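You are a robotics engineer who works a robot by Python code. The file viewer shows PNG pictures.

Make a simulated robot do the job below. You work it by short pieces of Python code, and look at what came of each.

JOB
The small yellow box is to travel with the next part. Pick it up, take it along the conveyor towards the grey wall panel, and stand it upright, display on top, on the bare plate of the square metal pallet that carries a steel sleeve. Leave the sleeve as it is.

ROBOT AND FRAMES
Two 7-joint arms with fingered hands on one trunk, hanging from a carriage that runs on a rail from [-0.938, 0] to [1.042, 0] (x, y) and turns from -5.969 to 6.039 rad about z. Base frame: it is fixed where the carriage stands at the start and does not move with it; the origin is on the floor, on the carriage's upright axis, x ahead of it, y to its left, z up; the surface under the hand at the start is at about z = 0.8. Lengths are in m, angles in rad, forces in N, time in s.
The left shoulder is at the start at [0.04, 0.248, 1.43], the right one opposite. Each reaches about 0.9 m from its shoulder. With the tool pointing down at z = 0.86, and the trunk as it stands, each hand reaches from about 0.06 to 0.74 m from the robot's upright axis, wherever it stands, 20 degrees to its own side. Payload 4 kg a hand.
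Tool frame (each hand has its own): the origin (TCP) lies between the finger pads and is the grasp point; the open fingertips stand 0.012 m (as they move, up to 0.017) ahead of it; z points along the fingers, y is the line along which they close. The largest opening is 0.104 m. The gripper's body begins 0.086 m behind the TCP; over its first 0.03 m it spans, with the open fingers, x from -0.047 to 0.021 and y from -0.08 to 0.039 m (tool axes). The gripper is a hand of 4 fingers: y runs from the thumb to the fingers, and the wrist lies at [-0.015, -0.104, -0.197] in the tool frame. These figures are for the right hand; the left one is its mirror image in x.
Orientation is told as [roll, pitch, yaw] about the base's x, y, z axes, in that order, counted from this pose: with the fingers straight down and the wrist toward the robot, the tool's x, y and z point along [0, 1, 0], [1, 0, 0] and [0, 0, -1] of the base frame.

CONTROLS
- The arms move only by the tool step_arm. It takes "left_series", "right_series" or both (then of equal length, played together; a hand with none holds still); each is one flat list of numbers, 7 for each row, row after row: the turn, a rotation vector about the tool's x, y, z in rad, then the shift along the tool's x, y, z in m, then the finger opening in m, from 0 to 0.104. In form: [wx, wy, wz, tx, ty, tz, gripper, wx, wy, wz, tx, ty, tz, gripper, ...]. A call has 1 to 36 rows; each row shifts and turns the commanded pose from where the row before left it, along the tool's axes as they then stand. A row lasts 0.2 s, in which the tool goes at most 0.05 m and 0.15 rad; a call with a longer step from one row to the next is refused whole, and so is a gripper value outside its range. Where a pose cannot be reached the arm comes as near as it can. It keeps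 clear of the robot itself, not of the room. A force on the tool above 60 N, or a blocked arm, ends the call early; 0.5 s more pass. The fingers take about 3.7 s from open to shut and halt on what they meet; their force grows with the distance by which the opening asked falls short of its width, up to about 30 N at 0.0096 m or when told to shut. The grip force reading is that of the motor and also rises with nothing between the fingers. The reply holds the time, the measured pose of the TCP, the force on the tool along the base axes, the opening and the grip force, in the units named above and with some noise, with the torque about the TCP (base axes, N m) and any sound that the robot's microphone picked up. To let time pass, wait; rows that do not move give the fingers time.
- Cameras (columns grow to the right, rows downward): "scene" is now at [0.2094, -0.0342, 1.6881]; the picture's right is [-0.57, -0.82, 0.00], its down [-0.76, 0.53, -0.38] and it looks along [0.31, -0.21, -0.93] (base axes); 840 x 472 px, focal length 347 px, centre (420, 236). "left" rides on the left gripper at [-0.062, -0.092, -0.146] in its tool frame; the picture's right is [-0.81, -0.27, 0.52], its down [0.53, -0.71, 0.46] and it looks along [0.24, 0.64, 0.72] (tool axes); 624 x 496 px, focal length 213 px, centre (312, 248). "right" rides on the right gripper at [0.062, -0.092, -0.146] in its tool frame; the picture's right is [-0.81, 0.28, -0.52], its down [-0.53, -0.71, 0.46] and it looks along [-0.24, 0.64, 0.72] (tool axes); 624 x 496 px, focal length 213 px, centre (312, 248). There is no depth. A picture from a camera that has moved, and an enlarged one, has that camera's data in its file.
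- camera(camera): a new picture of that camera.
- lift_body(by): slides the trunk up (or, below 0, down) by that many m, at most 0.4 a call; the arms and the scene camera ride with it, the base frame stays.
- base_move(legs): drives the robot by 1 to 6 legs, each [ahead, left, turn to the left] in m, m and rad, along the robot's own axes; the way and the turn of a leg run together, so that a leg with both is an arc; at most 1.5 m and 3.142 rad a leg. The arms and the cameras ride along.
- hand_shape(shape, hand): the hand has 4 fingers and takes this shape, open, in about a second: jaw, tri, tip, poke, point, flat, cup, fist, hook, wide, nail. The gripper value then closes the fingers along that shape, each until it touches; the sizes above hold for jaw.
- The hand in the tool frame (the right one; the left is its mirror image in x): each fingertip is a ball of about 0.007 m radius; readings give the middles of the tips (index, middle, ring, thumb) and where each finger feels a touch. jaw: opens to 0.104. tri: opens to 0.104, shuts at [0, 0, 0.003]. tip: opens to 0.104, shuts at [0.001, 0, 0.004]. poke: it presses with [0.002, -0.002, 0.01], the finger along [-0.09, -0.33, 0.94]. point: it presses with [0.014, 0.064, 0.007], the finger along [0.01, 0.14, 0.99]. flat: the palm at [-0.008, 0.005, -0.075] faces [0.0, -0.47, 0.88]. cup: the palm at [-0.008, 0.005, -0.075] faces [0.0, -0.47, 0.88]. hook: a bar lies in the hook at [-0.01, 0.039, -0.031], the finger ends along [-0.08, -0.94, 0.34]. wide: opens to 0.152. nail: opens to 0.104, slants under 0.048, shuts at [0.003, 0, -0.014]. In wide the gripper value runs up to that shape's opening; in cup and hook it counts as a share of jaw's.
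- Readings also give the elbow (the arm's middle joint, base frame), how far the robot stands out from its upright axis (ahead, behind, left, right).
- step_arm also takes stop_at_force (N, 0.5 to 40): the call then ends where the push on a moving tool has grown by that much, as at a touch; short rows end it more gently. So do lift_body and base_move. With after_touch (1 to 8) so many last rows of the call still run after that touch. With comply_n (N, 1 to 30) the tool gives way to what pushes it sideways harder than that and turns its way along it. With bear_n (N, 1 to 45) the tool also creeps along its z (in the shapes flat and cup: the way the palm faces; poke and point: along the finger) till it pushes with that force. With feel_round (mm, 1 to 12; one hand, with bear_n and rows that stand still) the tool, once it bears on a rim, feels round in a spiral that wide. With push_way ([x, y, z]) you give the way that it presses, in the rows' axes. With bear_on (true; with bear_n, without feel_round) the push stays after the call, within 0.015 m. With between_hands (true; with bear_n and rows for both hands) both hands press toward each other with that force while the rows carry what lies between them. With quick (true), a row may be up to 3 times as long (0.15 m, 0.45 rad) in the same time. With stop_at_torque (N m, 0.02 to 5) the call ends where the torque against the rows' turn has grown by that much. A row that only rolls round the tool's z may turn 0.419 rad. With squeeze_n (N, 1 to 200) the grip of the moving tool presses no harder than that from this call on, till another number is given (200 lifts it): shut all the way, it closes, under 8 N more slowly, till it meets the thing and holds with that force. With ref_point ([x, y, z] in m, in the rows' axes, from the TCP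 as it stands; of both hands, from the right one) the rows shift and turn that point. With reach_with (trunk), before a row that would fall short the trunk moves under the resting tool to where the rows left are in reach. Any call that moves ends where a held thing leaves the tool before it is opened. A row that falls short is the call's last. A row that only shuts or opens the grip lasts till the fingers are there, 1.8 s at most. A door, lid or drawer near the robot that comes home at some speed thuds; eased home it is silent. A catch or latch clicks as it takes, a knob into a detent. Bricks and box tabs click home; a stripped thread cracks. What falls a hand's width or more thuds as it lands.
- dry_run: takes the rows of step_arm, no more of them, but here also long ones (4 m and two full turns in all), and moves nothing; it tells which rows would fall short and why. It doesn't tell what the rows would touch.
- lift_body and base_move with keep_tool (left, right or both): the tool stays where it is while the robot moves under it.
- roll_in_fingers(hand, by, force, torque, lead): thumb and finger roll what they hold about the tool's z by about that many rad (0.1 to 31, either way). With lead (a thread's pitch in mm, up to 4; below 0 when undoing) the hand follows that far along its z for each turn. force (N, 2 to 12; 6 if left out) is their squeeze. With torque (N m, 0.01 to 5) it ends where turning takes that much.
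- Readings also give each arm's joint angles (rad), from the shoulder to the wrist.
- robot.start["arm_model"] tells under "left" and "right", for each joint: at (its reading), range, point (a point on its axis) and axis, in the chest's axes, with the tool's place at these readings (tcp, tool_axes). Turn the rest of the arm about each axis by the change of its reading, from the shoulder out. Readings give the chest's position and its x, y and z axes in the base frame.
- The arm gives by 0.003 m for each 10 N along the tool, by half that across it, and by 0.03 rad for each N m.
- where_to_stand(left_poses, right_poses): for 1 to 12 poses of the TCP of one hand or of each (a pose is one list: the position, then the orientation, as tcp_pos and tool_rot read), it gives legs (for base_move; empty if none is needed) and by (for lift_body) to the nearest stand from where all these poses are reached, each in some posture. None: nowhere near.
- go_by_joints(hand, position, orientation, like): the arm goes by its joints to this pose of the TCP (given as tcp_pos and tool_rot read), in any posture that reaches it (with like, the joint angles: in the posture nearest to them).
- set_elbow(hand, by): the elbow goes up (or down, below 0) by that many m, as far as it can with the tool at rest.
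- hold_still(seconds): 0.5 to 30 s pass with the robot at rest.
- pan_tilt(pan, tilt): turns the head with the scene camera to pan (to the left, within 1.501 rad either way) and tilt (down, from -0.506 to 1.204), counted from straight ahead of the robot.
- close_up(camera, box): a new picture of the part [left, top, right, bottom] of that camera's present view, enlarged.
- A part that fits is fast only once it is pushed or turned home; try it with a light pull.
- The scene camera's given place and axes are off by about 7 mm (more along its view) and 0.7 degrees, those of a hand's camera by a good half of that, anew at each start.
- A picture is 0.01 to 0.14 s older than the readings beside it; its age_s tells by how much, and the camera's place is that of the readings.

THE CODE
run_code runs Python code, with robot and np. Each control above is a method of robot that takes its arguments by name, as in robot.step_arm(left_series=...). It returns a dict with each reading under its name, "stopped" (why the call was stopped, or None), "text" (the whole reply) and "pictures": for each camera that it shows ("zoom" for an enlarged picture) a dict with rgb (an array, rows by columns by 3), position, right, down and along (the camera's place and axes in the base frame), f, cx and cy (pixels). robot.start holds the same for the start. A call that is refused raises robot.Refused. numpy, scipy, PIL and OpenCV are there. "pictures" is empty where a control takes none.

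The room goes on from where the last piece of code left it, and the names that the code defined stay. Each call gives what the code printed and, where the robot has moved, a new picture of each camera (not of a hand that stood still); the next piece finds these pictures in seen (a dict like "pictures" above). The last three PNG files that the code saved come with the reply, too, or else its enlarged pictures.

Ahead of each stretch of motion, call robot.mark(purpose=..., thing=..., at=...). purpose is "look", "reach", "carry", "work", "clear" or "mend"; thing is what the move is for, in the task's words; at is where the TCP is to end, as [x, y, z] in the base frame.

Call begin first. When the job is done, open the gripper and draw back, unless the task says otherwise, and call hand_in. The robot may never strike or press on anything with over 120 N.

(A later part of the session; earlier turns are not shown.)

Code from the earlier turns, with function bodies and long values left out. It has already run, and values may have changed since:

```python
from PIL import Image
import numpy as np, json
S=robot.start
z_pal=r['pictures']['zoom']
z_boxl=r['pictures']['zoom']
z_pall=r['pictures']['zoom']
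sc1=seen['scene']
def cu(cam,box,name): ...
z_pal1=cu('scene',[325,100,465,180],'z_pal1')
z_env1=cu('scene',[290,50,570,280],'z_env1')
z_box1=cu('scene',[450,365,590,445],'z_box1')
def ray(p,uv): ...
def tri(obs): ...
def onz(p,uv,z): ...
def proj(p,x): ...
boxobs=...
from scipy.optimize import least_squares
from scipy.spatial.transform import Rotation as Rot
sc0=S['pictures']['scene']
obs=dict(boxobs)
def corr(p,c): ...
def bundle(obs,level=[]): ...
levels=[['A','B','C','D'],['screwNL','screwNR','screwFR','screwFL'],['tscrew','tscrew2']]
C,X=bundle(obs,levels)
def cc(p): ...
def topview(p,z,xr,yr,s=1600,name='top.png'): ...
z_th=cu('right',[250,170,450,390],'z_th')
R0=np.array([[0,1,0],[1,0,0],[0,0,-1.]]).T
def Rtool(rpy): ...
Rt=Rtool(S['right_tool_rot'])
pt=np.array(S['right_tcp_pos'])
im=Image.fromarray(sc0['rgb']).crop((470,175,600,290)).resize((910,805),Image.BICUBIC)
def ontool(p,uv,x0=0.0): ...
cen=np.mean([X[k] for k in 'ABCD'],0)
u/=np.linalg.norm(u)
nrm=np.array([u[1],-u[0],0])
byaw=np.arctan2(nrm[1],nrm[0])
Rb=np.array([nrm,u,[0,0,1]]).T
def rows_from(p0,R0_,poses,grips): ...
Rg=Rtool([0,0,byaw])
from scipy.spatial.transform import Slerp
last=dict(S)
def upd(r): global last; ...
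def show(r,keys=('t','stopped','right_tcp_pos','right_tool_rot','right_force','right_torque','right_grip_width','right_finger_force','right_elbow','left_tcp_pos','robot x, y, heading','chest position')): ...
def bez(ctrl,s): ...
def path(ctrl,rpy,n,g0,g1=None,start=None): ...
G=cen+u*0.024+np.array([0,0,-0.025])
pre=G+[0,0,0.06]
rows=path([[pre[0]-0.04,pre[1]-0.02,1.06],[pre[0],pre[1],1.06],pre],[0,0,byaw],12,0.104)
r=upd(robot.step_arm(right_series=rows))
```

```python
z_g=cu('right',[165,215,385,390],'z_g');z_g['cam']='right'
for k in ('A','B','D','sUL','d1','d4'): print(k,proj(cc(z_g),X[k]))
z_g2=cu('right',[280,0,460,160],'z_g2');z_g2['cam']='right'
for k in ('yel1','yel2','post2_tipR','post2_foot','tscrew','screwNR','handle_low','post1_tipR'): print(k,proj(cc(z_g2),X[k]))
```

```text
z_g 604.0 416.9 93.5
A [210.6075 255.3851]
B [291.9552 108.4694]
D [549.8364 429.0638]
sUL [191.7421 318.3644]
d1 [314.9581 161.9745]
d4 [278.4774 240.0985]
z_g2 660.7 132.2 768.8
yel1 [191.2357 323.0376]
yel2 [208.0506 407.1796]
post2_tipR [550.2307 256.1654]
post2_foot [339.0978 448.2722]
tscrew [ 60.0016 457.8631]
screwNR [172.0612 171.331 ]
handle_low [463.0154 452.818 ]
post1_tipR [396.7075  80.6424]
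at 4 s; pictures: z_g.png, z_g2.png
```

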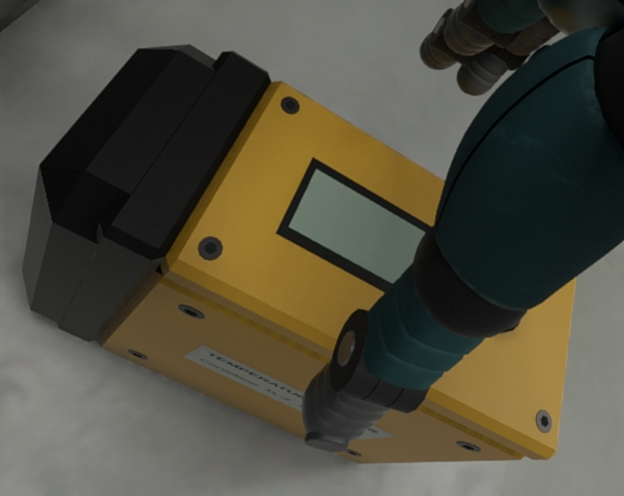

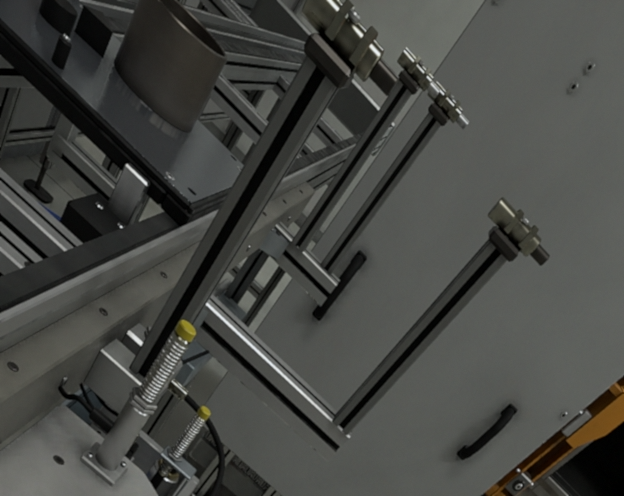

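```python
for k,uv in {'A':(210,248),'B':(289,105),'D':(543,421),'sUL':(191,311),'d1':(313,157),'d4':(276,233),'sUR':(468,446),'sLL':(137,354)}.items(): obs[k]=obs[k]+[(z_g,uv)]
for k,uv in {'yel1':(187,326),'yel2':(205,409),'post2_tipR':(545,261),'post2_foot':(336,450),'tscrew':(59,460),'screwNR':(170,176),'handle_low':(461,455)}.items(): obs[k]=obs[k]+[(z_g2,uv)]
C,X=bundle(obs,levels)
cen=np.mean([X[k] for k in 'ABCD'],0)
u=(X['A']+X['B']-X['C']-X['D']);u[2]=0;u/=np.linalg.norm(u);nrm=np.array([u[1],-u[0],0]);byaw=np.arctan2(nrm[1],nrm[0])
print(cen,byaw)
```

```text
A [ 0.5446 -0.1399  0.9661] sd [0.0018 0.0021 0.0029] [0.1, 0.5, 0.2, 0.5, 0.3]
B [ 0.6039 -0.1353  0.9659] sd [0.0019 0.0021 0.0029] [0.4, 0.5, 0.3, 0.6, 0.6]
C [ 0.6142 -0.2679  0.966 ] sd [0.0022 0.0024 0.0029] [0.6, 0.2, 0.3]
D [ 0.5548 -0.2727  0.9661] sd [0.002  0.0023 0.0029] [1.1, 0.4, 0.7, 0.3]
sUL [ 0.5352 -0.1487  0.9338] sd [0.0018 0.0021 0.003 ] [0.9, 0.4, 0.5, 0.9, 0.1]
sUR [ 0.5439 -0.2656  0.9342] sd [0.002  0.0023 0.003 ] [0.9, 0.2, 0.4, 0.3]
sLL [ 0.5344 -0.1489  0.833 ] sd [0.0019 0.0021 0.0032] [0.5, 0.5, 0.3, 1.2, 0.7]
sLR [ 0.5438 -0.2657  0.8324] sd [0.0023 0.0023 0.0034] [1.3, 0.4, 0.5]
bR [ 0.5451 -0.2807  0.8106] sd [0.0024 0.0024 0.0036] [3.8, 3.2, 0.3]
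bL [ 0.533  -0.1342  0.8123] sd [0.0019 0.0021 0.0033] [4.0, 0.9, 0.5, 0.9]
button [ 0.5822 -0.2424  0.9684] sd [0.0021 0.0023 0.0031] [0.7, 0.2, 0.4]
plug [ 0.5706 -0.0763  0.8842] sd [0.0026 0.0021 0.0065] [2.4, 0.3, 2.5]
d1 [ 0.5912 -0.1526  0.9657] sd [0.0019 0.0022 0.003 ] [1.6, 0.2, 0.8, 0.4, 0.6]
d2 [ 0.5961 -0.2178  0.9658] sd [0.002  0.0023 0.003 ] [0.9, 0.2, 0.1, 1.1]
d4 [ 0.5597 -0.1551  0.9664] sd [0.0018 0.0021 0.0029] [0.4, 0.6, 0.3, 1.0, 0.7]
screwNL [1.5701 0.4283 0.9059] sd [0.0089 0.0043 0.0053] [0.6, 1.2, 0.1]
screwNR [1.5479 0.1081 0.906 ] sd [0.0091 0.0033 0.0052] [0.5, 0.6, 1.4, 2.1, 2.0]
screwFR [1.8652 0.0863 0.9058] sd [0.0119 0.004  0.0053] [0.6, 0.2, 1.0]
pin [1.556  0.2873 0.9306] sd [0.0098 0.0039 0.0055] [0.4, 0.6, 0.1]
red [1.5229 0.3909 0.8733] sd [0.0103 0.0045 0.0062] [1.0, 2.2, 0.5]
yel1 [ 1.0816 -0.059   0.949 ] sd [0.0057 0.0026 0.004 ] [1.9, 1.2, 1.1, 1.4, 1.8]
yel2 [ 1.2066 -0.1038  0.8591] sd [0.0064 0.0028 0.0046] [0.5, 0.7, 0.4, 1.0]
yel3 [ 1.2866 -0.0112  0.9038] sd [0.0076 0.0029 0.0051] [0.6, 1.4, 0.9, 0.4]
post1_tipL [1.2092 0.0027 1.1245] sd [0.0056 0.0028 0.0036] [0.9, 0.1, 0.6]
post1_tipR [ 1.213  -0.0802  1.1222] sd [0.0063 0.003  0.0037] [0.3, 0.2]
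post2_tipR [ 1.5212 -0.3086  1.1065] sd [0.0092 0.0039 0.0044] [0.6, 2.4, 1.8]
post2_foot [ 1.5103 -0.2781  0.8162] sd [0.01   0.0038 0.0057] [0.8, 1.0, 1.8, 0.9]
handle_low [ 2.5681 -0.6971  0.6766] sd [0.0283 0.0094 0.0107] [0.4, 0.8, 1.6, 1.1]
tscrew [ 1.0406 -0.0276  0.8059] sd [0.0043 0.0026 0.004 ] [0.7, 0.8, 0.3, 1.2]
tscrew2 [ 0.8455 -0.3351  0.8059] sd [0.0035 0.003  0.0039] [0.2, 0.4, 0.3, 0.2]
screwFL [1.8865 0.4065 0.9059] sd [0.0116 0.005  0.0053] [0.2, 0.2]
{'scene': array([ 0.0003,  0.0002, -0.0011, -0.0058, -0.0008, -0.0109]), 'right': array([ 0.0002,  0.0021, -0.0005, -0.0077, -0.0011,  0.0003]), 'left': array([-0.0037, -0.0056,  0.0047,  0.0021,  0.0061, -0.0067])}
[ 0.5794 -0.204   0.966 ] 0.07731950488818493
at 4 s; pictures: none, as the robot has not moved
```

```python
G=cen+u*0.024+np.array([0,0,-0.025])
robot.mark(purpose='reach',thing='small yellow box',at=[float(v) for v in G])
rows=path([G],[0,0,byaw],6,0.104)+[0,0,0,0,0,0,0.0]
r=upd(robot.step_arm(right_series=rows));print(r['text'])
```

```text
max step 0.015783117087979127 0.0006541073209039147
t: 8.1
left_tcp_pos: [0.5713, 0.0396, 1.0483]
left_tool_rot: [0.0, 0.001, 0.0]
left_force: [-0.1, -0.2, -0.4]
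left_torque: [0.02, 0.0, 0.01]
left_grip_width: 0.1037
left_finger_force: 0.0
left_shape: jaw
left_fingertips: [[-0.0055, 0.0586, 0.0032], [0.0113, 0.0583, 0.0041], [0.028, 0.0596, -0.001], [0.0004, -0.0588, 0.0023]]
left_joint angles: [0.695, 0.34, -0.993, 1.653, 0.229, -1.396, 0.974]
left_elbow: [0.2528, 0.3349, 1.1964]
right_tcp_pos: [0.5753, -0.1785, 0.942]
right_tool_rot: [0.003, -0.001, 0.076]
right_force: [-3.5, -0.1, 3.4]
right_torque: [-0.01, -0.03, -0.01]
right_grip_width: 0.0733
right_finger_force: 29.3
right_shape: jaw
right_fingertips: [[0.0061, 0.0359, 0.0039], [-0.0111, 0.0373, 0.004], [-0.0274, 0.0363, -0.0002], [0.0013, -0.0531, 0.003]]
right_touch: [[0.0059, 0.0337, 0.0044], [-0.0117, 0.0325, 0.0037], [-0.0277, 0.0319, 0.0], [0.0021, -0.047, -0.0179]]
right_joint angles: [0.415, 0.529, -0.754, 1.566, 0.278, -1.007, 0.668]
right_elbow: [0.1771, -0.3943, 1.1703]
right joints allow a turn about the tool's z of: [2.269, -2.094]
trunk travel left (down, up): [-0.552, 0.211]
robot x, y, heading: [-0.0023, 0.0011, -0.0]
stands out: [0.647, 0.094, 0.41, 0.477]
chest position: [-0.0016, 0.0004, 1.4296]
chest axes: [[1.0, 0.0, -0.0002], [0.0, 1.0, -0.0001], [0.0002, 0.0001, 1.0]]
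head pan, tilt: [0.099, 0.75]
at 8 s; pictures: scene, right
```

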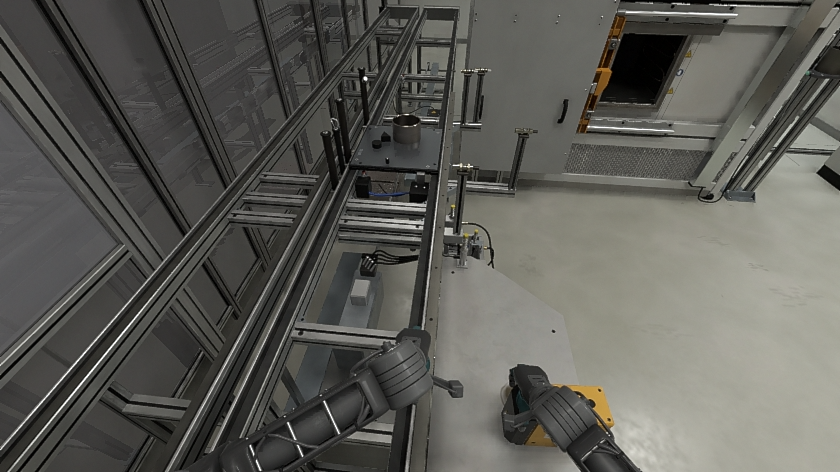

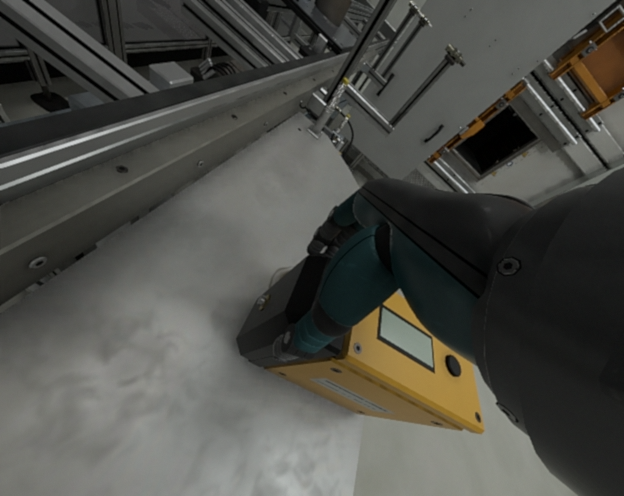

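```python
z_h=cu('right',[215,220,495,445],'z_h');z_h['cam']='right'
z_hs=cu('scene',[480,350,640,465],'z_hs');z_hs['cam']='scene'
r=robot.camera(camera='left');l1=r['pictures']['left'];l1['cam']='left';Image.fromarray(l1['rgb']).save('l1.png')
```

```text
z_h 469.8 217.2 61.7
z_hs 1423.3 -154.6 -467.9
at 8 s; pictures: z_h.png, z_hs.png, l1.png
```

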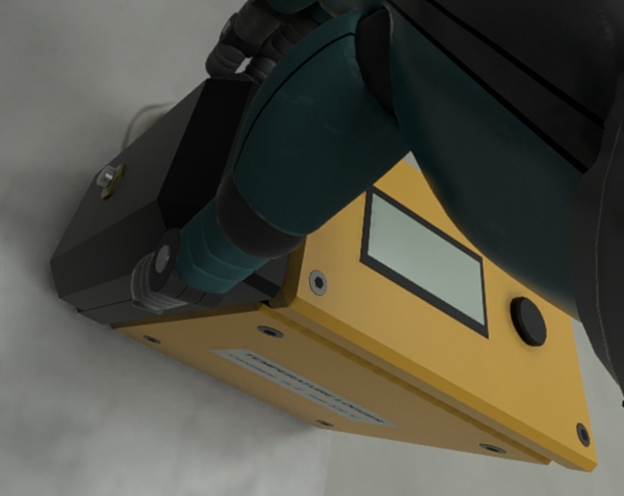

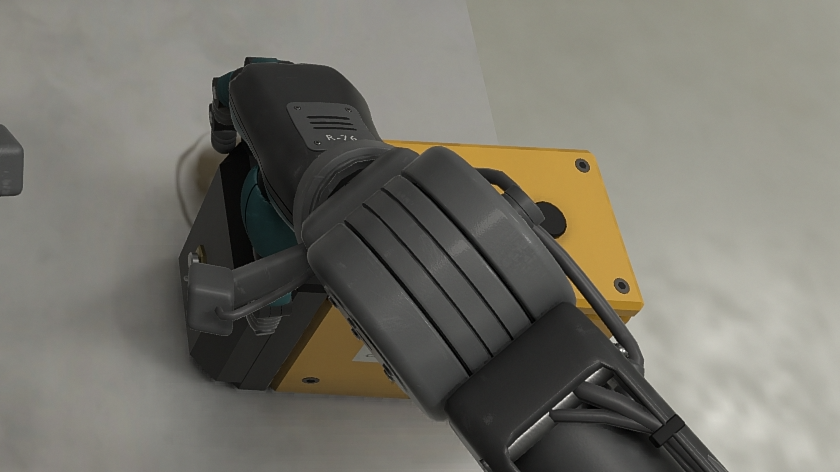

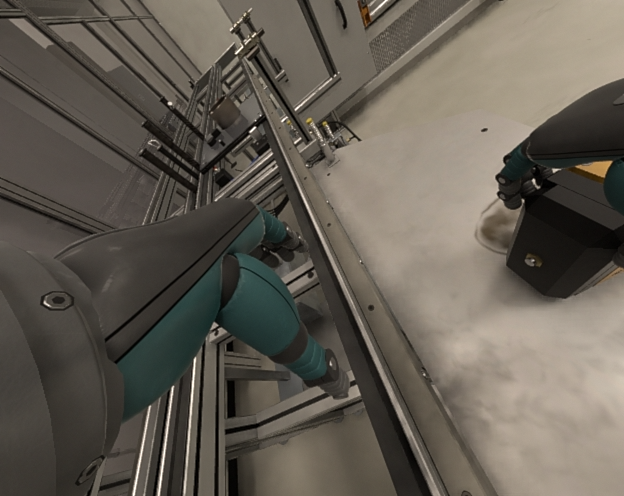

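```python
z_hl=cu('left',[460,120,624,310],'z_hl');z_hl['cam']='left'
M={'A':(-.0298,.0665,0),'B':(.0298,.0665,0),'C':(.0298,-.0665,0),'D':(-.0298,-.0665,0),
'sUL':(-.04,.0586,-.032),'sUR':(-.04,-.0586,-.032),'sLL':(-.04,.0586,-.133),'sLR':(-.04,-.0586,-.133),
'd1':(.0157,.0503,0),'d4':(-.0157,.0503,0),'d2':(.0157,-.015,0),'d3':(-.0157,-.015,0),'plug':(0.001,.128,-.082),'button':(0,-.0385,.0024)}
def fitbox(ob,x0):
    def res(x):
        R=Rot.from_euler('xyz',x[3:]).as_matrix()
        return np.concatenate([proj(cc(p),x[:3]+R@np.array(M[k]))-uv for p,k,uv in ob])
    s=least_squares(res,x0);print('box',s.x,'res',np.round(s.fun,1));return s.x
ob=[(z_h,k,uv) for k,uv in {'A':(318,282),'D':(583,434),'sUL':(270,331),'sUR':(492,449),'sLL':(151,339),'sLR':(325,424),'d4':(360,261),'d1':(367,184),'d3':(489,338),'d2':(481,257)}.items()]
b1=fitbox(ob,np.r_[cen,0,0,byaw])
b2=fitbox(ob+[(z_hs,'C',(582,165)),(z_hs,'D',(621,285)),(z_hs,'sLL',(310,380))],b1)
zt=X['tscrew'][2]
for p,uv in [(z_hs,(467,5)),(z_hs,(497,140)),(z_h,(332,435)),(z_h,(326,490)),(sc0,(386,116)),(sc0,(553,328))]: print(onz(cc(p),uv,zt))
```

```text
z_hl 556.4 -190.5 334.1
box [ 0.5713 -0.2846  0.9648 -0.0005  0.0074  0.0568] res [ 0.   0.1 -0.5  0.3  0.   0.4  0.1 -0.5  0.8  0.8 -0.1 -0.1 -0.1  0.2
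  0.3 -2.3 -0.9  0.9  0.6  0.4]
box [ 0.5716 -0.2852  0.9642 -0.002   0.0082  0.0544] res [ 0.3 -0.1 -0.9  0.5  0.6  0.2  0.  -0.3  1.8  0.9  0.5  0.4 -0.   0.3
  0.4 -1.8 -1.1  1.1  0.5  0.9 -1.  -0.4 -1.1 -0.2 -0.6 -0.3]
[ 0.7848 -0.3753  0.8059]
[ 0.69   -0.375   0.8059]
[ 0.5362 -0.3749  0.8059]
[ 0.5098 -0.3764  0.8059]
[ 0.9015 -0.3762  0.8059]
[ 0.1115 -0.3707  0.8059]
at 8 s; pictures: z_hl.png
```

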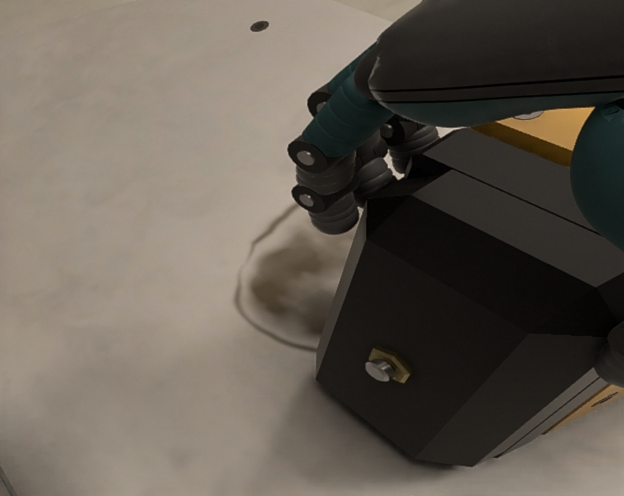

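```python
cen=b1[:3].copy();byaw=0.057;u=np.array([-np.sin(byaw),np.cos(byaw),0]);nrm=np.array([u[1],-u[0],0])
G=cen+u*0.024+np.array([0,0,-0.024])
robot.mark(purpose='mend',thing='small yellow box',at=[float(v) for v in G])
p0=np.array(last['right_tcp_pos'])
rows=[0,0,0,0,0,0,0.104]+path([G+u*0.07+[0,0,0.006],G+u*0.02+[0,0,0.006],G],[0,0,byaw],7,0.104)
r=upd(robot.step_arm(right_series=rows));show(r);print(G)
z_i=cu('right',[165,200,415,400],'z_i');z_i['cam']='right'
Rb=Rot.from_euler('xyz',b1[3:]).as_matrix()
for k in ('A','B','D','sUL','sUR','sLL','d1','d4'): print(k,proj(cc(z_i),b1[:3]+Rb@np.array(M[k])))
```

```text
max step 0.017824610646986656 0.004099669793949707
t 11.5
stopped None
right_tcp_pos [0.5719, -0.2634, 0.9391]
right_tool_rot [-0.004, -0.001, 0.063]
right_force [-0.2, -0.2, -0.3]
right_torque [0.01, -0.03, -0.03]
right_grip_width 0.0964
right_finger_force 0.1
right_elbow [0.1556, -0.4387, 1.1889]
left_tcp_pos [0.5716, 0.0398, 1.0485]
robot x, y, heading [-0.0023, 0.0011, -0.0]
chest position [-0.0014, 0.0005, 1.4296]
[ 0.57   -0.2606  0.9408]
z_i 528.5 366.6 119.0
A [247.2687 191.1268]
B [324.6453  43.1347]
D [614.5875 404.2329]
sUL [215.7223 273.5458]
sUR [518.3708 432.7419]
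sLL [139.8963 331.3571]
d1 [352.8271 100.6135]
d4 [319.6883 179.5481]
at 12 s; pictures: scene, right, z_i.png
```

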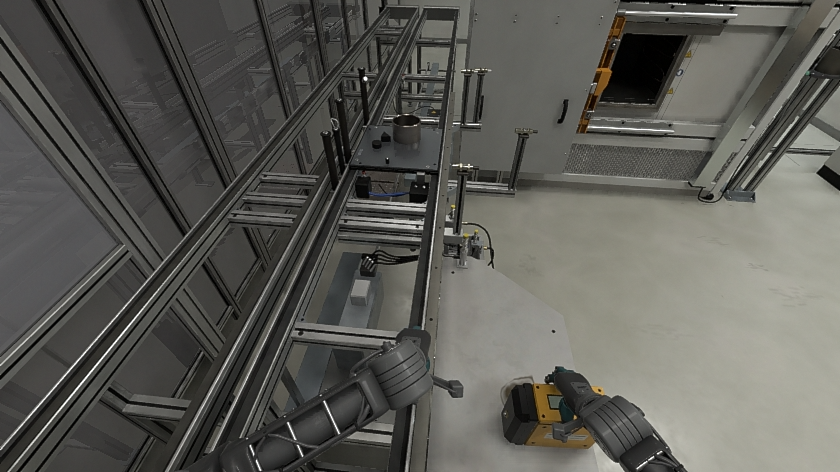

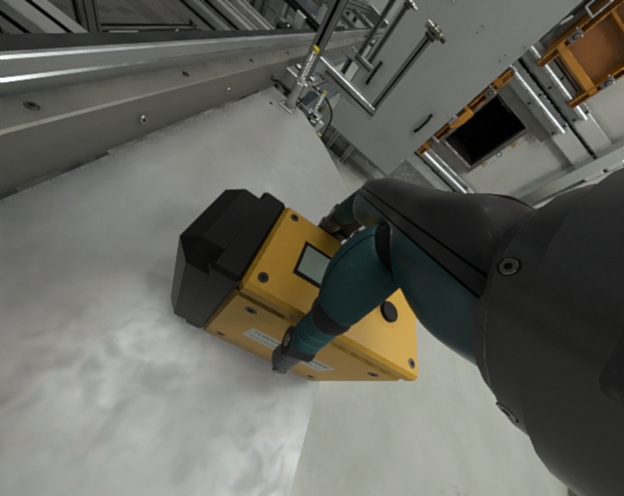

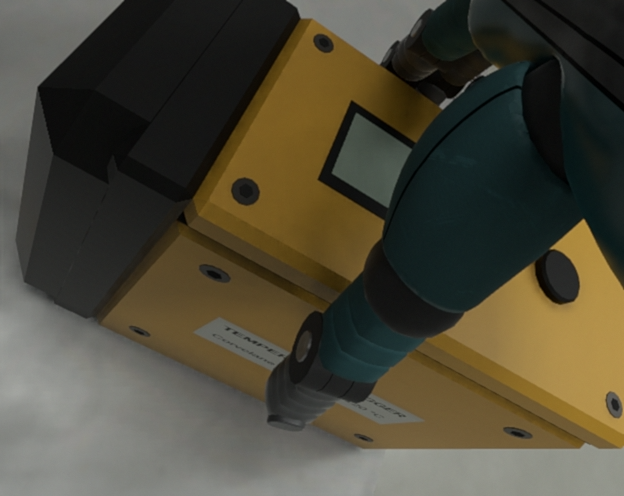

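```python
print(last['right_fingertips'])
robot.mark(purpose='reach',thing='small yellow box',at=[float(v) for v in G])
r=upd(robot.step_arm(right_series=[0,0,0,0,0,0,0.0]));show(r);print(r['right_fingertips'],r.get('right_touch'))
z_j=cu('right',[165,200,425,405],'z_j');z_j['cam']='right'
```

```text
[[0.0055, 0.0576, 0.003], [-0.0112, 0.0591, 0.0036], [-0.0281, 0.0594, -0.0007], [-0.0005, -0.0587, 0.0024]]
t 15.1
stopped None
right_tcp_pos [0.5714, -0.2634, 0.9392]
right_tool_rot [-0.006, 0.0, 0.063]
right_force [-1.5, 0.3, 0.3]
right_torque [-0.03, 0.01, 0.14]
right_grip_width 0.0713
right_finger_force 30.2
right_elbow [0.1556, -0.4387, 1.1889]
left_tcp_pos [0.5714, 0.0396, 1.0484]
robot x, y, heading [-0.0023, 0.0011, -0.0]
chest position [-0.0015, 0.0005, 1.4296]
[[0.0056, 0.0462, 0.004], [-0.0109, 0.0476, 0.0037], [-0.0275, 0.0475, 0.0003], [-0.0009, -0.0421, 0.003]] [[0.0057, 0.0423, 0.0036], [-0.011, 0.0414, 0.004], [-0.0275, 0.0421, 0.0003], [0.0, -0.0381, 0.0031]]
z_j 511.5 352.8 117.2
at 15 s; pictures: scene, right, z_j.png
```

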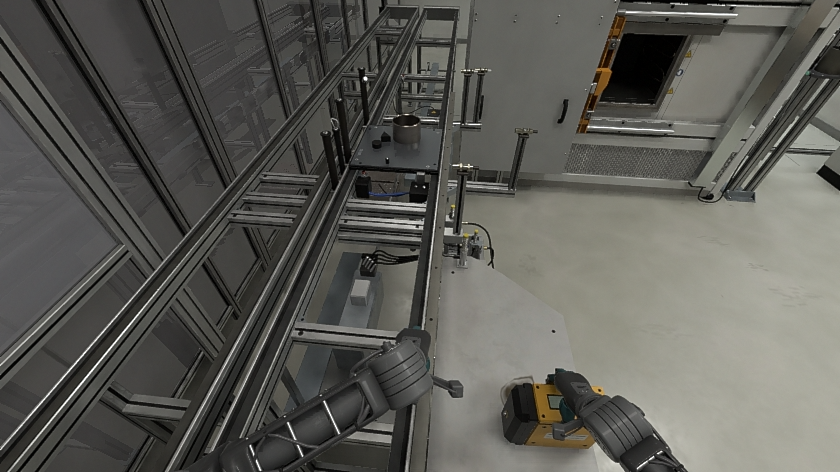

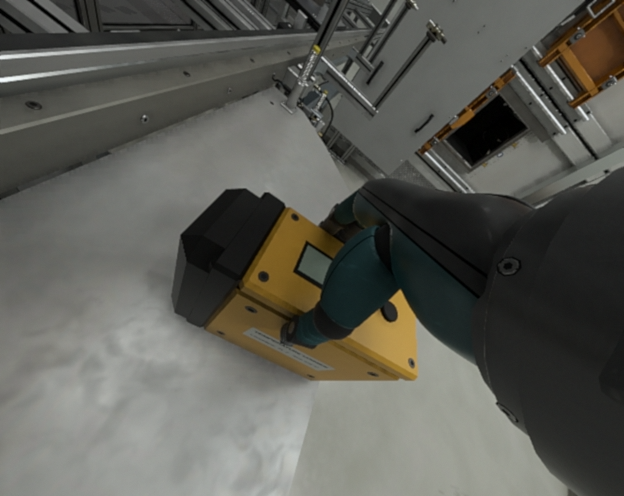

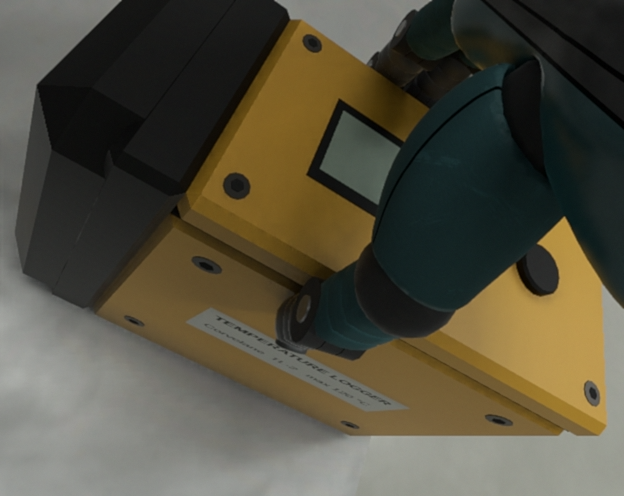

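```python
ob=[(z_j,k,uv) for k,uv in {'A':(236,186),'B':(312,43),'D':(592,393),'sUL':(206,265),'sUR':(499,420),'sLL':(134,321),'sLR':(350,424),'d4':(307,174),'d1':(339,98)}.items()]
b3=fitbox(ob,b1)
def inhand(b,r):
    R=Rtool(r['right_tool_rot']);return R.T@(b[:3]-r['right_tcp_pos']),R.T@Rot.from_euler('xyz',b[3:]).as_matrix()
ih0=inhand(b3,last);print(ih0);grasp=dict(last)
p0=np.array(last['right_tcp_pos']);up=p0+[0,0.005,0.06]
robot.mark(purpose='carry',thing='small yellow box',at=[1.635,0.195,1.04])
r=upd(robot.step_arm(right_series=path([p0+[0,0,0.03],up],[0,0,0.06],6,0.0)));show(r);print(r['right_fingertips'],r.get('right_touch'))
z_k=cu('right',[165,200,425,405],'z_k');z_k['cam']='right'
```

```text
box [ 0.5715 -0.2854  0.9653  0.0001  0.0047  0.0595] res [ 0.3 -0.4 -0.  -0.4  0.1 -0.2  0.1  0.1 -0.1 -0.  -0.2 -0.4  0.2  0.3
 -0.5  0.6  0.1  0.3]
(array([-0.0221, -0.0013, -0.026 ]), array([[-0.0035,  1.    , -0.0061],
       [ 1.    ,  0.0035,  0.0047],
       [ 0.0047, -0.0061, -1.    ]]))
max step 0.0145100896957968 0.0016149374992680593
t 17.5
stopped None
right_tcp_pos [0.5713, -0.2559, 0.9986]
right_tool_rot [0.006, 0.0, 0.063]
right_force [-0.6, 0.1, -14.8]
right_torque [0.03, 0.03, 0.03]
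right_grip_width 0.0663
right_finger_force 29.9
right_elbow [0.1592, -0.451, 1.2051]
left_tcp_pos [0.5702, 0.0393, 1.0476]
robot x, y, heading [-0.0023, 0.0011, -0.0]
chest position [-0.0009, -0.0004, 1.4303]
[[0.0056, 0.0462, 0.004], [-0.0109, 0.0476, 0.0037], [-0.0268, 0.0469, 0.0002], [-0.0009, -0.0421, 0.003]] [[0.0064, 0.0419, 0.0041], [-0.0105, 0.0427, 0.0036], [-0.0271, 0.0419, 0.0001], [-0.0002, -0.0381, 0.0033]]
z_k 511.5 352.8 117.2
at 17 s; pictures: scene, right, z_k.png
```

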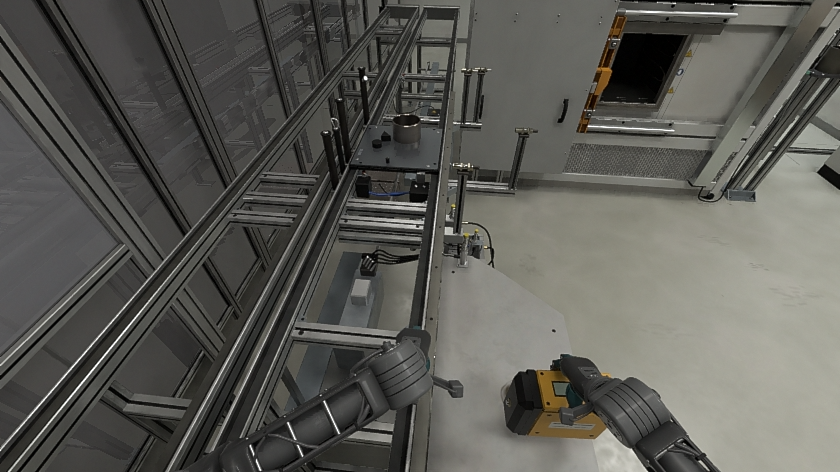

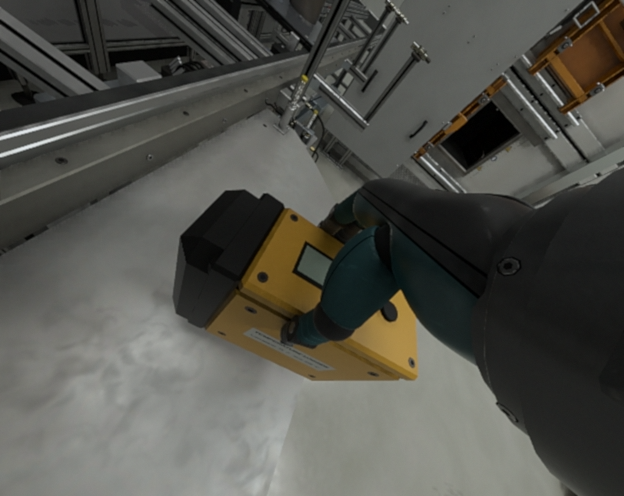

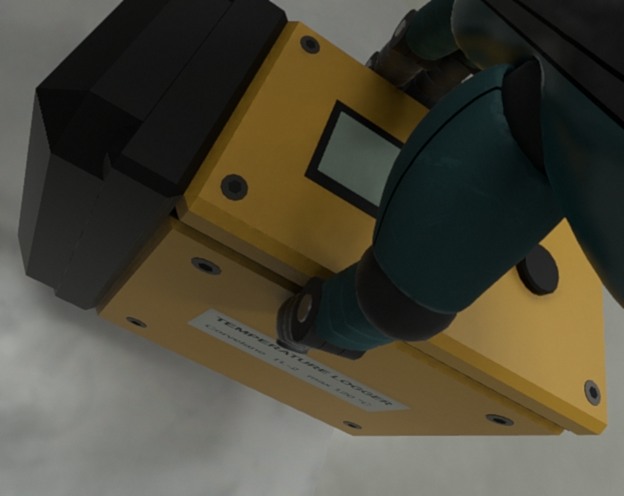

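```python
p0=np.array(last['right_tcp_pos']);Ra=Rtool(last['right_tool_rot'])
d=robot.dry_run(right_series=rows_from(p0,Ra,[(np.array([0.607,-0.281,0.92]),Rtool([0,0,-0.73])),(np.array([0.607,-0.281,0.865]),Rtool([0,0,-0.73])),(np.array([0.607,-0.281,1.0]),Rtool([0,0,-0.73]))],[0.0]*3))
print(d['text'])
if d['text'].startswith('every row'):
    robot.mark(purpose='carry',thing='small yellow box',at=[1.635,0.195,1.04])
    r=upd(robot.lift_body(by=0.16));show(r)
    if r['stopped'] is None and r['right_force'][2]<-11:
        th=0.73;dd=0.42;k=dd/(np.sin(th/2)/(th/2))
        r=upd(robot.base_move(legs=[[float(k*np.cos(th/2)),float(-k*np.sin(th/2)),th]]));print(r['text'])
```

```text
every row is in reach
right fingertips at the last pose, as now bent (base frame): [[0.645, -0.308, 0.997], [0.634, -0.321, 0.997], [0.624, -0.333, 1.001], [0.576, -0.253, 0.998]]
t 20.1
stopped None
right_tcp_pos [0.5727, -0.2573, 1.1575]
right_tool_rot [0.006, 0.002, 0.063]
right_force [0.7, 0.7, -14.8]
right_torque [-0.07, 0.04, 0.01]
right_grip_width 0.0663
right_finger_force 30.0
right_elbow [0.1612, -0.4465, 1.3644]
left_tcp_pos [0.5705, 0.0397, 1.2075]
robot x, y, heading [-0.0023, 0.0011, -0.0]
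chest position [-0.0007, 0.0007, 1.5895]
t: 23.0
left_tcp_pos: [0.824, 0.4098, 1.2068]
left_tool_rot: [0.0, 0.002, 0.733]
left_force: [0.8, 0.3, 0.1]
left_torque: [0.01, -0.01, 0.02]
left_grip_width: 0.1037
left_finger_force: 0.0
left_shape: jaw
left_fingertips: [[-0.0055, 0.0586, 0.0032], [0.0113, 0.0583, 0.0041], [0.028, 0.0596, -0.001], [0.0004, -0.0588, 0.0023]]
left_joint angles: [0.693, 0.342, -0.993, 1.653, 0.229, -1.395, 0.974]
left_elbow: [0.3938, 0.4168, 1.3601]
right_tcp_pos: [1.0248, 0.1916, 1.1592]
right_tool_rot: [0.005, 0.0, 0.793]
right_force: [-0.3, 0.0, -15.4]
right_torque: [-0.06, 0.02, -0.01]
right_grip_width: 0.0663
right_finger_force: 29.7
right_shape: jaw
right_fingertips: [[0.0056, 0.0462, 0.004], [-0.011, 0.0466, 0.004], [-0.0275, 0.0461, 0.0003], [0.0004, -0.0434, 0.0024]]
right_touch: [[0.006, 0.0421, 0.0041], [-0.0111, 0.0423, 0.0037], [-0.0273, 0.042, 0.0005], [0.0, -0.0382, 0.0031]]
right_joint angles: [0.4, 0.728, -0.651, 1.71, 0.466, -1.049, 0.599]
right_elbow: [0.8488, -0.2269, 1.3653]
trunk travel left (down, up): [-0.712, 0.051]
robot x, y, heading: [0.4281, -0.0031, 0.733]
stands out: [0.646, 0.094, 0.41, 0.533]
chest position: [0.4254, 0.0001, 1.5893]
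chest axes: [[0.7439, 0.6683, -0.0009], [-0.6683, 0.7439, 0.0004], [0.0009, 0.0003, 1.0]]
head pan, tilt: [0.099, 0.75]
at 23 s; pictures: scene, right, left
```

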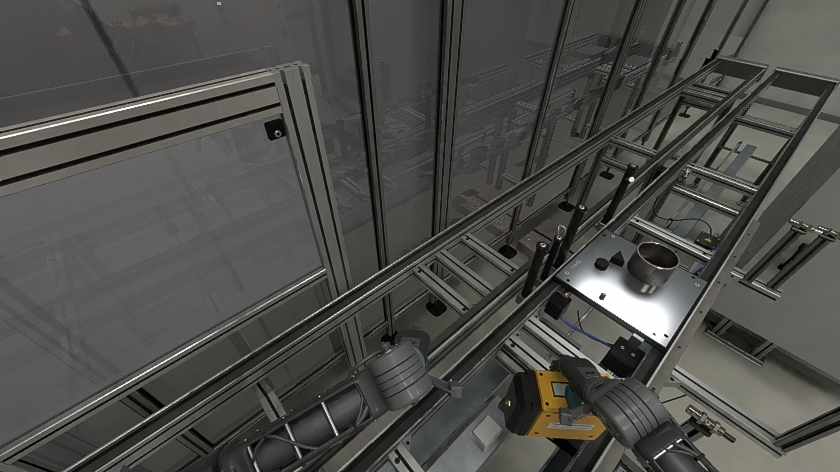

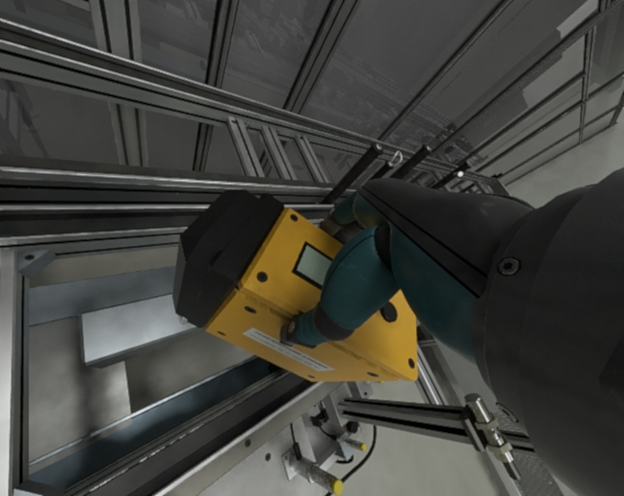

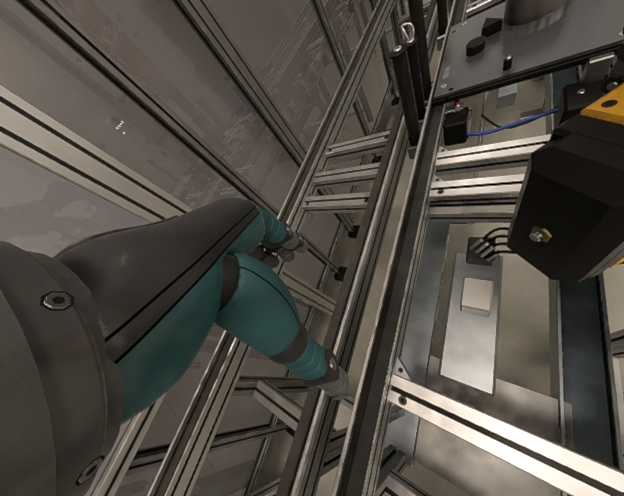

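```python
sc2=seen['scene'];sc2['cam']='scene'
z_p2=cu('scene',[520,205,740,355],'z_p2');z_p2['cam']='scene'
z_p2l=cu('left',[380,0,624,150],'z_p2l');z_p2l['cam']='left'
for k in ('screwNL','screwNR','screwFL','screwFR','pin','red'): print(k,proj(cc(z_p2),X[k]),proj(cc(z_p2l),X[k]))
o1,d1=ray(cc(sc1),(65,160));o2,d2=ray(cc(sc2),(331,200))
t=np.linalg.solve(np.array([d1[:2],-d2[:2]]).T,(o2-o1)[:2]);print('guard edge',o1+t[0]*d1,o2+t[1]*d2)
```

```text
z_p2 1091.2 -240.8 97.5
z_p2l 545.0 -173.9 634.2
screwNL [219.5085 214.1922] [161.365  225.2857]
screwNR [492.5293 407.5958] [616.8554  96.6309]
screwFL [364.9847 100.5576] [214.288   67.2283]
screwFR [628.2065 254.6344] [ 614.2409 -100.3832]
pin [335.8807 280.5119] [324.7581 156.1315]
red [218.0998 271.9404] [194.8799 268.0497]
guard edge [1.0738 1.2078 1.142 ] [1.0738 1.2078 1.0473]
at 23 s; pictures: z_p2.png, z_p2l.png
```

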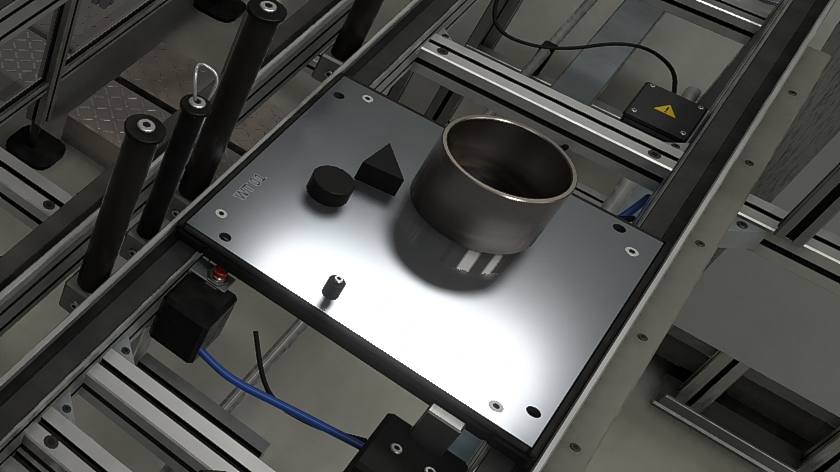

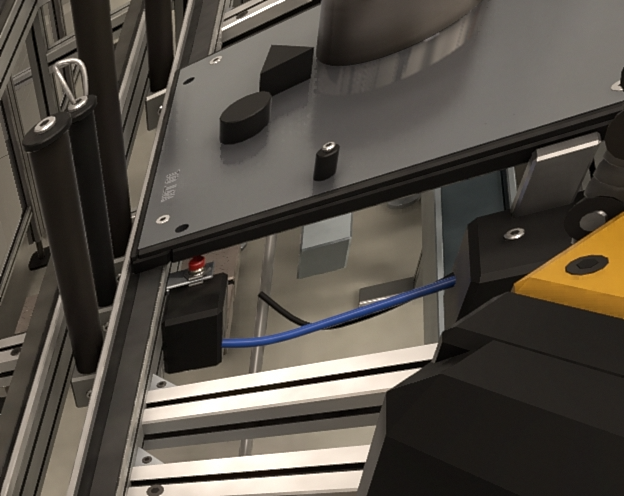

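```python
for k,uv in {'screwNL':(221,213),'screwNR':(496,406),'screwFL':(368,99),'screwFR':(632,252),'pin':(338,279)}.items(): obs[k]=obs[k]+[(z_p2,uv)]
for k,uv in {'screwNL':(163,219),'screwNR':(620,86),'screwFL':(215,60),'pin':(329,146)}.items(): obs[k]=obs[k]+[(z_p2l,uv)]
obs['bp1']=[(z_pal1,(11,189)),(z_p2,(147,125)),(z_p2l,(45,124))]
obs['loop']=[(z_pal1,(44,110)),(z_p2,(198,64)),(z_p2l,(56,63))]
obs['bp3']=[(z_env1,(233,102)),(z_p2,(268,6))]
obs['tri']=[(z_pal1,(356,184)),(z_p2,(389,143)),(z_p2l,(272,44)),(z_pal,(161,12))]
C,X=bundle(obs,levels)
zp=X['screwNR'][2]
_=topview(z_p2,zp,(1.48,2.0),(0.0,0.52))
# sleeve rim
def rimres(x):
    out=[]
    for p,pts in [(z_p2,[(443,140),(480,115),(530,123),(577,177),(540,202),(480,186)]),(z_pal1,[(402,121),(487,85),(572,122),(487,158)])]:
        for uv in pts: out.append(np.linalg.norm(onz(cc(p),uv,x[2])[:2]-x[:2])-x[3])
    return out
s=least_squares(rimres,[1.79,0.23,1.01,0.066]);sleeve=s.x;print('sleeve',s.x,s.fun)
```

```text
A [ 0.5464 -0.1395  0.964 ] sd [0.0016 0.0021 0.0026] [0.4, 0.4, 0.4, 0.5, 0.3]
B [ 0.6057 -0.1348  0.9638] sd [0.0017 0.0021 0.0026] [0.4, 0.6, 0.3, 0.1, 0.7]
C [ 0.6162 -0.2675  0.9639] sd [0.002  0.0023 0.0026] [0.2, 0.1, 0.3]
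D [ 0.5567 -0.2722  0.9639] sd [0.0018 0.0023 0.0026] [0.6, 0.5, 0.7, 0.3]
sUL [ 0.5371 -0.1482  0.9315] sd [0.0016 0.0021 0.0027] [1.0, 0.6, 0.5, 0.9, 0.2]
sUR [ 0.5458 -0.2651  0.9319] sd [0.0018 0.0022 0.0027] [0.4, 0.2, 0.5, 0.1]
sLL [ 0.5366 -0.1483  0.8304] sd [0.0017 0.0021 0.0029] [0.4, 0.6, 0.8, 1.4, 1.0]
sLR [ 0.5462 -0.2653  0.83  ] sd [0.002  0.0023 0.0031] [0.5, 0.3, 0.1]
bR [ 0.5476 -0.2803  0.808 ] sd [0.0021 0.0023 0.0033] [3.3, 3.0, 0.3]
bL [ 0.5353 -0.1335  0.8097] sd [0.0017 0.0021 0.003 ] [3.2, 0.7, 0.6, 0.6]
button [ 0.5841 -0.2419  0.9663] sd [0.0019 0.0023 0.0028] [0.3, 0.2, 0.4]
plug [ 0.5728 -0.0758  0.8813] sd [0.0025 0.0021 0.0064] [2.4, 0.4, 2.4]
d1 [ 0.593  -0.1521  0.9637] sd [0.0017 0.0021 0.0027] [1.7, 0.2, 0.8, 0.2, 0.4]
d2 [ 0.5981 -0.2173  0.9634] sd [0.0018 0.0022 0.0026] [1.0, 0.4, 0.5, 1.2]
d4 [ 0.5615 -0.1547  0.9643] sd [0.0017 0.0021 0.0026] [0.6, 0.8, 0.3, 1.4, 0.6]
screwNL [1.5765 0.4317 0.9052] sd [0.0041 0.0029 0.0035] [0.4, 1.4, 1.4, 0.7, 1.1]
screwNR [1.5549 0.1106 0.905 ] sd [0.0042 0.0029 0.0034] [0.8, 0.5, 1.0, 1.0, 3.7, 1.6, 0.7]
screwFR [1.8751 0.0888 0.9049] sd [0.0055 0.0035 0.0035] [1.0, 0.9, 2.2, 0.9]
pin [1.5583 0.2889 0.9327] sd [0.0046 0.0029 0.0036] [0.8, 1.4, 1.4, 0.5, 1.6]
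red [1.525  0.3932 0.8747] sd [0.0076 0.0037 0.0049] [1.3, 2.7, 0.8]
yel1 [ 1.0861 -0.0579  0.9465] sd [0.0053 0.0026 0.0035] [2.1, 1.3, 1.5, 1.3, 2.1]
yel2 [ 1.2126 -0.1025  0.856 ] sd [0.0057 0.0027 0.0038] [0.7, 0.5, 0.7, 1.4]
yel3 [ 1.2944 -0.0095  0.9008] sd [0.0055 0.0028 0.004 ] [0.3, 1.4, 0.9, 0.3]
post1_tipL [1.2145 0.0039 1.1233] sd [0.0042 0.0027 0.0031] [1.1, 0.9, 1.6]
post1_tipR [ 1.2182 -0.0798  1.1205] sd [0.0053 0.0029 0.0031] [0.3, 0.2]
post2_tipR [ 1.5306 -0.3086  1.1044] sd [0.0077 0.0038 0.0038] [0.8, 2.9, 2.0]
post2_foot [ 1.521  -0.2777  0.8119] sd [0.0085 0.0036 0.0048] [0.9, 1.3, 2.0, 1.2]
handle_low [ 2.6054 -0.7036  0.667 ] sd [0.0254 0.0089 0.0098] [0.3, 1.7, 2.3, 1.4]
tscrew [ 1.0456 -0.026   0.8027] sd [0.0038 0.0025 0.0033] [0.8, 1.0, 0.4, 1.9]
tscrew2 [ 0.849  -0.3343  0.8026] sd [0.0031 0.0029 0.0033] [0.4, 0.3, 0.7, 1.1]
screwFL [1.8969 0.4107 0.9051] sd [0.0051 0.0035 0.0035] [0.3, 0.9, 1.2, 0.1]
bp1 [1.4189 0.4884 1.1103] sd [0.0051 0.003  0.0037] [1.2, 0.3, 0.5]
loop [1.5464 0.5062 1.1045] sd [0.007  0.0034 0.0041] [1.5, 1.7, 0.6]
bp3 [1.6403 0.4932 1.1442] sd [0.0115 0.0048 0.0077] [0.9, 0.5]
tri [1.7984 0.3471 0.9359] sd [0.0067 0.0033 0.0044] [0.9, 0.5, 0.1, 0.5]
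{'scene': array([ 0.0002,  0.003 , -0.0006, -0.0021, -0.0018, -0.0116]), 'right': array([-0.0007,  0.0019,  0.0023, -0.0066, -0.0014,  0.0006]), 'left': array([-0.0022, -0.0064,  0.0068,  0.0008,  0.0008, -0.0048])}
sleeve [1.8123 0.2378 0.9899 0.0689] [-0.0009 -0.0025  0.0054 -0.0007  0.0005  0.003   0.0007 -0.0023 -0.0013
 -0.0019]
at 23 s; pictures: top.png
```

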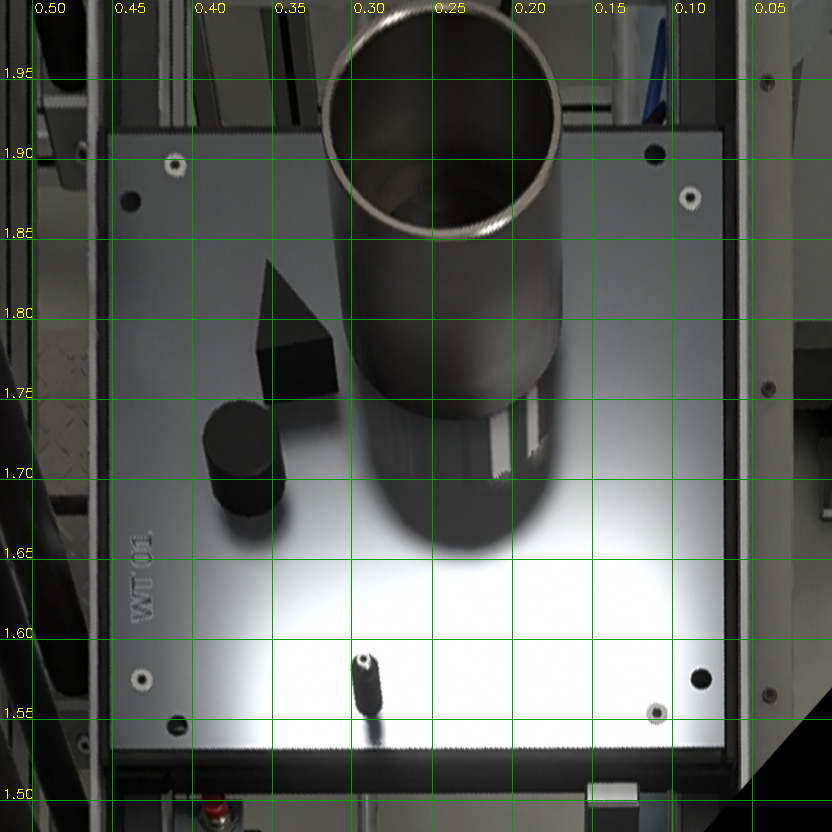

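```python
T=np.array([1.648,0.195,1.041])
robot.mark(purpose='carry',thing='small yellow box',at=[float(v) for v in T])
r=upd(robot.pan_tilt(pan=-0.62,tilt=1.05))
h=last['robot x, y, heading'];dd=1.015-h[0]
r=upd(robot.base_move(legs=[[float(dd*np.cos(h[2])),float(-dd*np.sin(h[2])),0.0]]));show(r);print(r['right_fingertips'],r.get('right_touch'))
z_m=cu('right',[165,200,425,405],'z_m');z_m['cam']='right'
z_p3=cu('scene',[290,130,530,340],'z_p3');z_p3['cam']='scene'
for k in ('screwNL','screwNR','screwFL','screwFR','pin','tri'): print(k,proj(cc(z_p3),X[k]))
```

```text
t 28.1
stopped None
right_tcp_pos [1.6099, 0.1884, 1.1589]
right_tool_rot [0.004, 0.002, 0.785]
right_force [0.3, 0.6, -14.8]
right_torque [-0.04, 0.0, 0.0]
right_grip_width 0.0663
right_finger_force 30.3
right_elbow [1.4326, -0.2313, 1.3645]
left_tcp_pos [1.4121, 0.4093, 1.2074]
robot x, y, heading [1.0127, 0.0025, 0.725]
chest position [1.0099, -0.0002, 1.5905]
[[0.0056, 0.0462, 0.004], [-0.011, 0.0466, 0.004], [-0.0275, 0.0461, 0.0003], [0.0004, -0.0434, 0.0024]] [[0.0058, 0.0419, 0.0045], [-0.0109, 0.0427, 0.0039], [-0.0283, 0.0421, -0.0001], [0.0004, -0.0382, 0.0026]]
z_m 511.5 352.8 117.2
z_p3 779.4 442.5 238.2
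screwNL [233.0876 321.7897]
screwNR [473.439  364.3597]
screwFL [298.7454 130.413 ]
screwFR [508.8355 162.7938]
pin [334.7351 338.4417]
tri [325.1265 176.5067]
at 28 s; pictures: scene, right, left, z_m.png, z_p3.png
```

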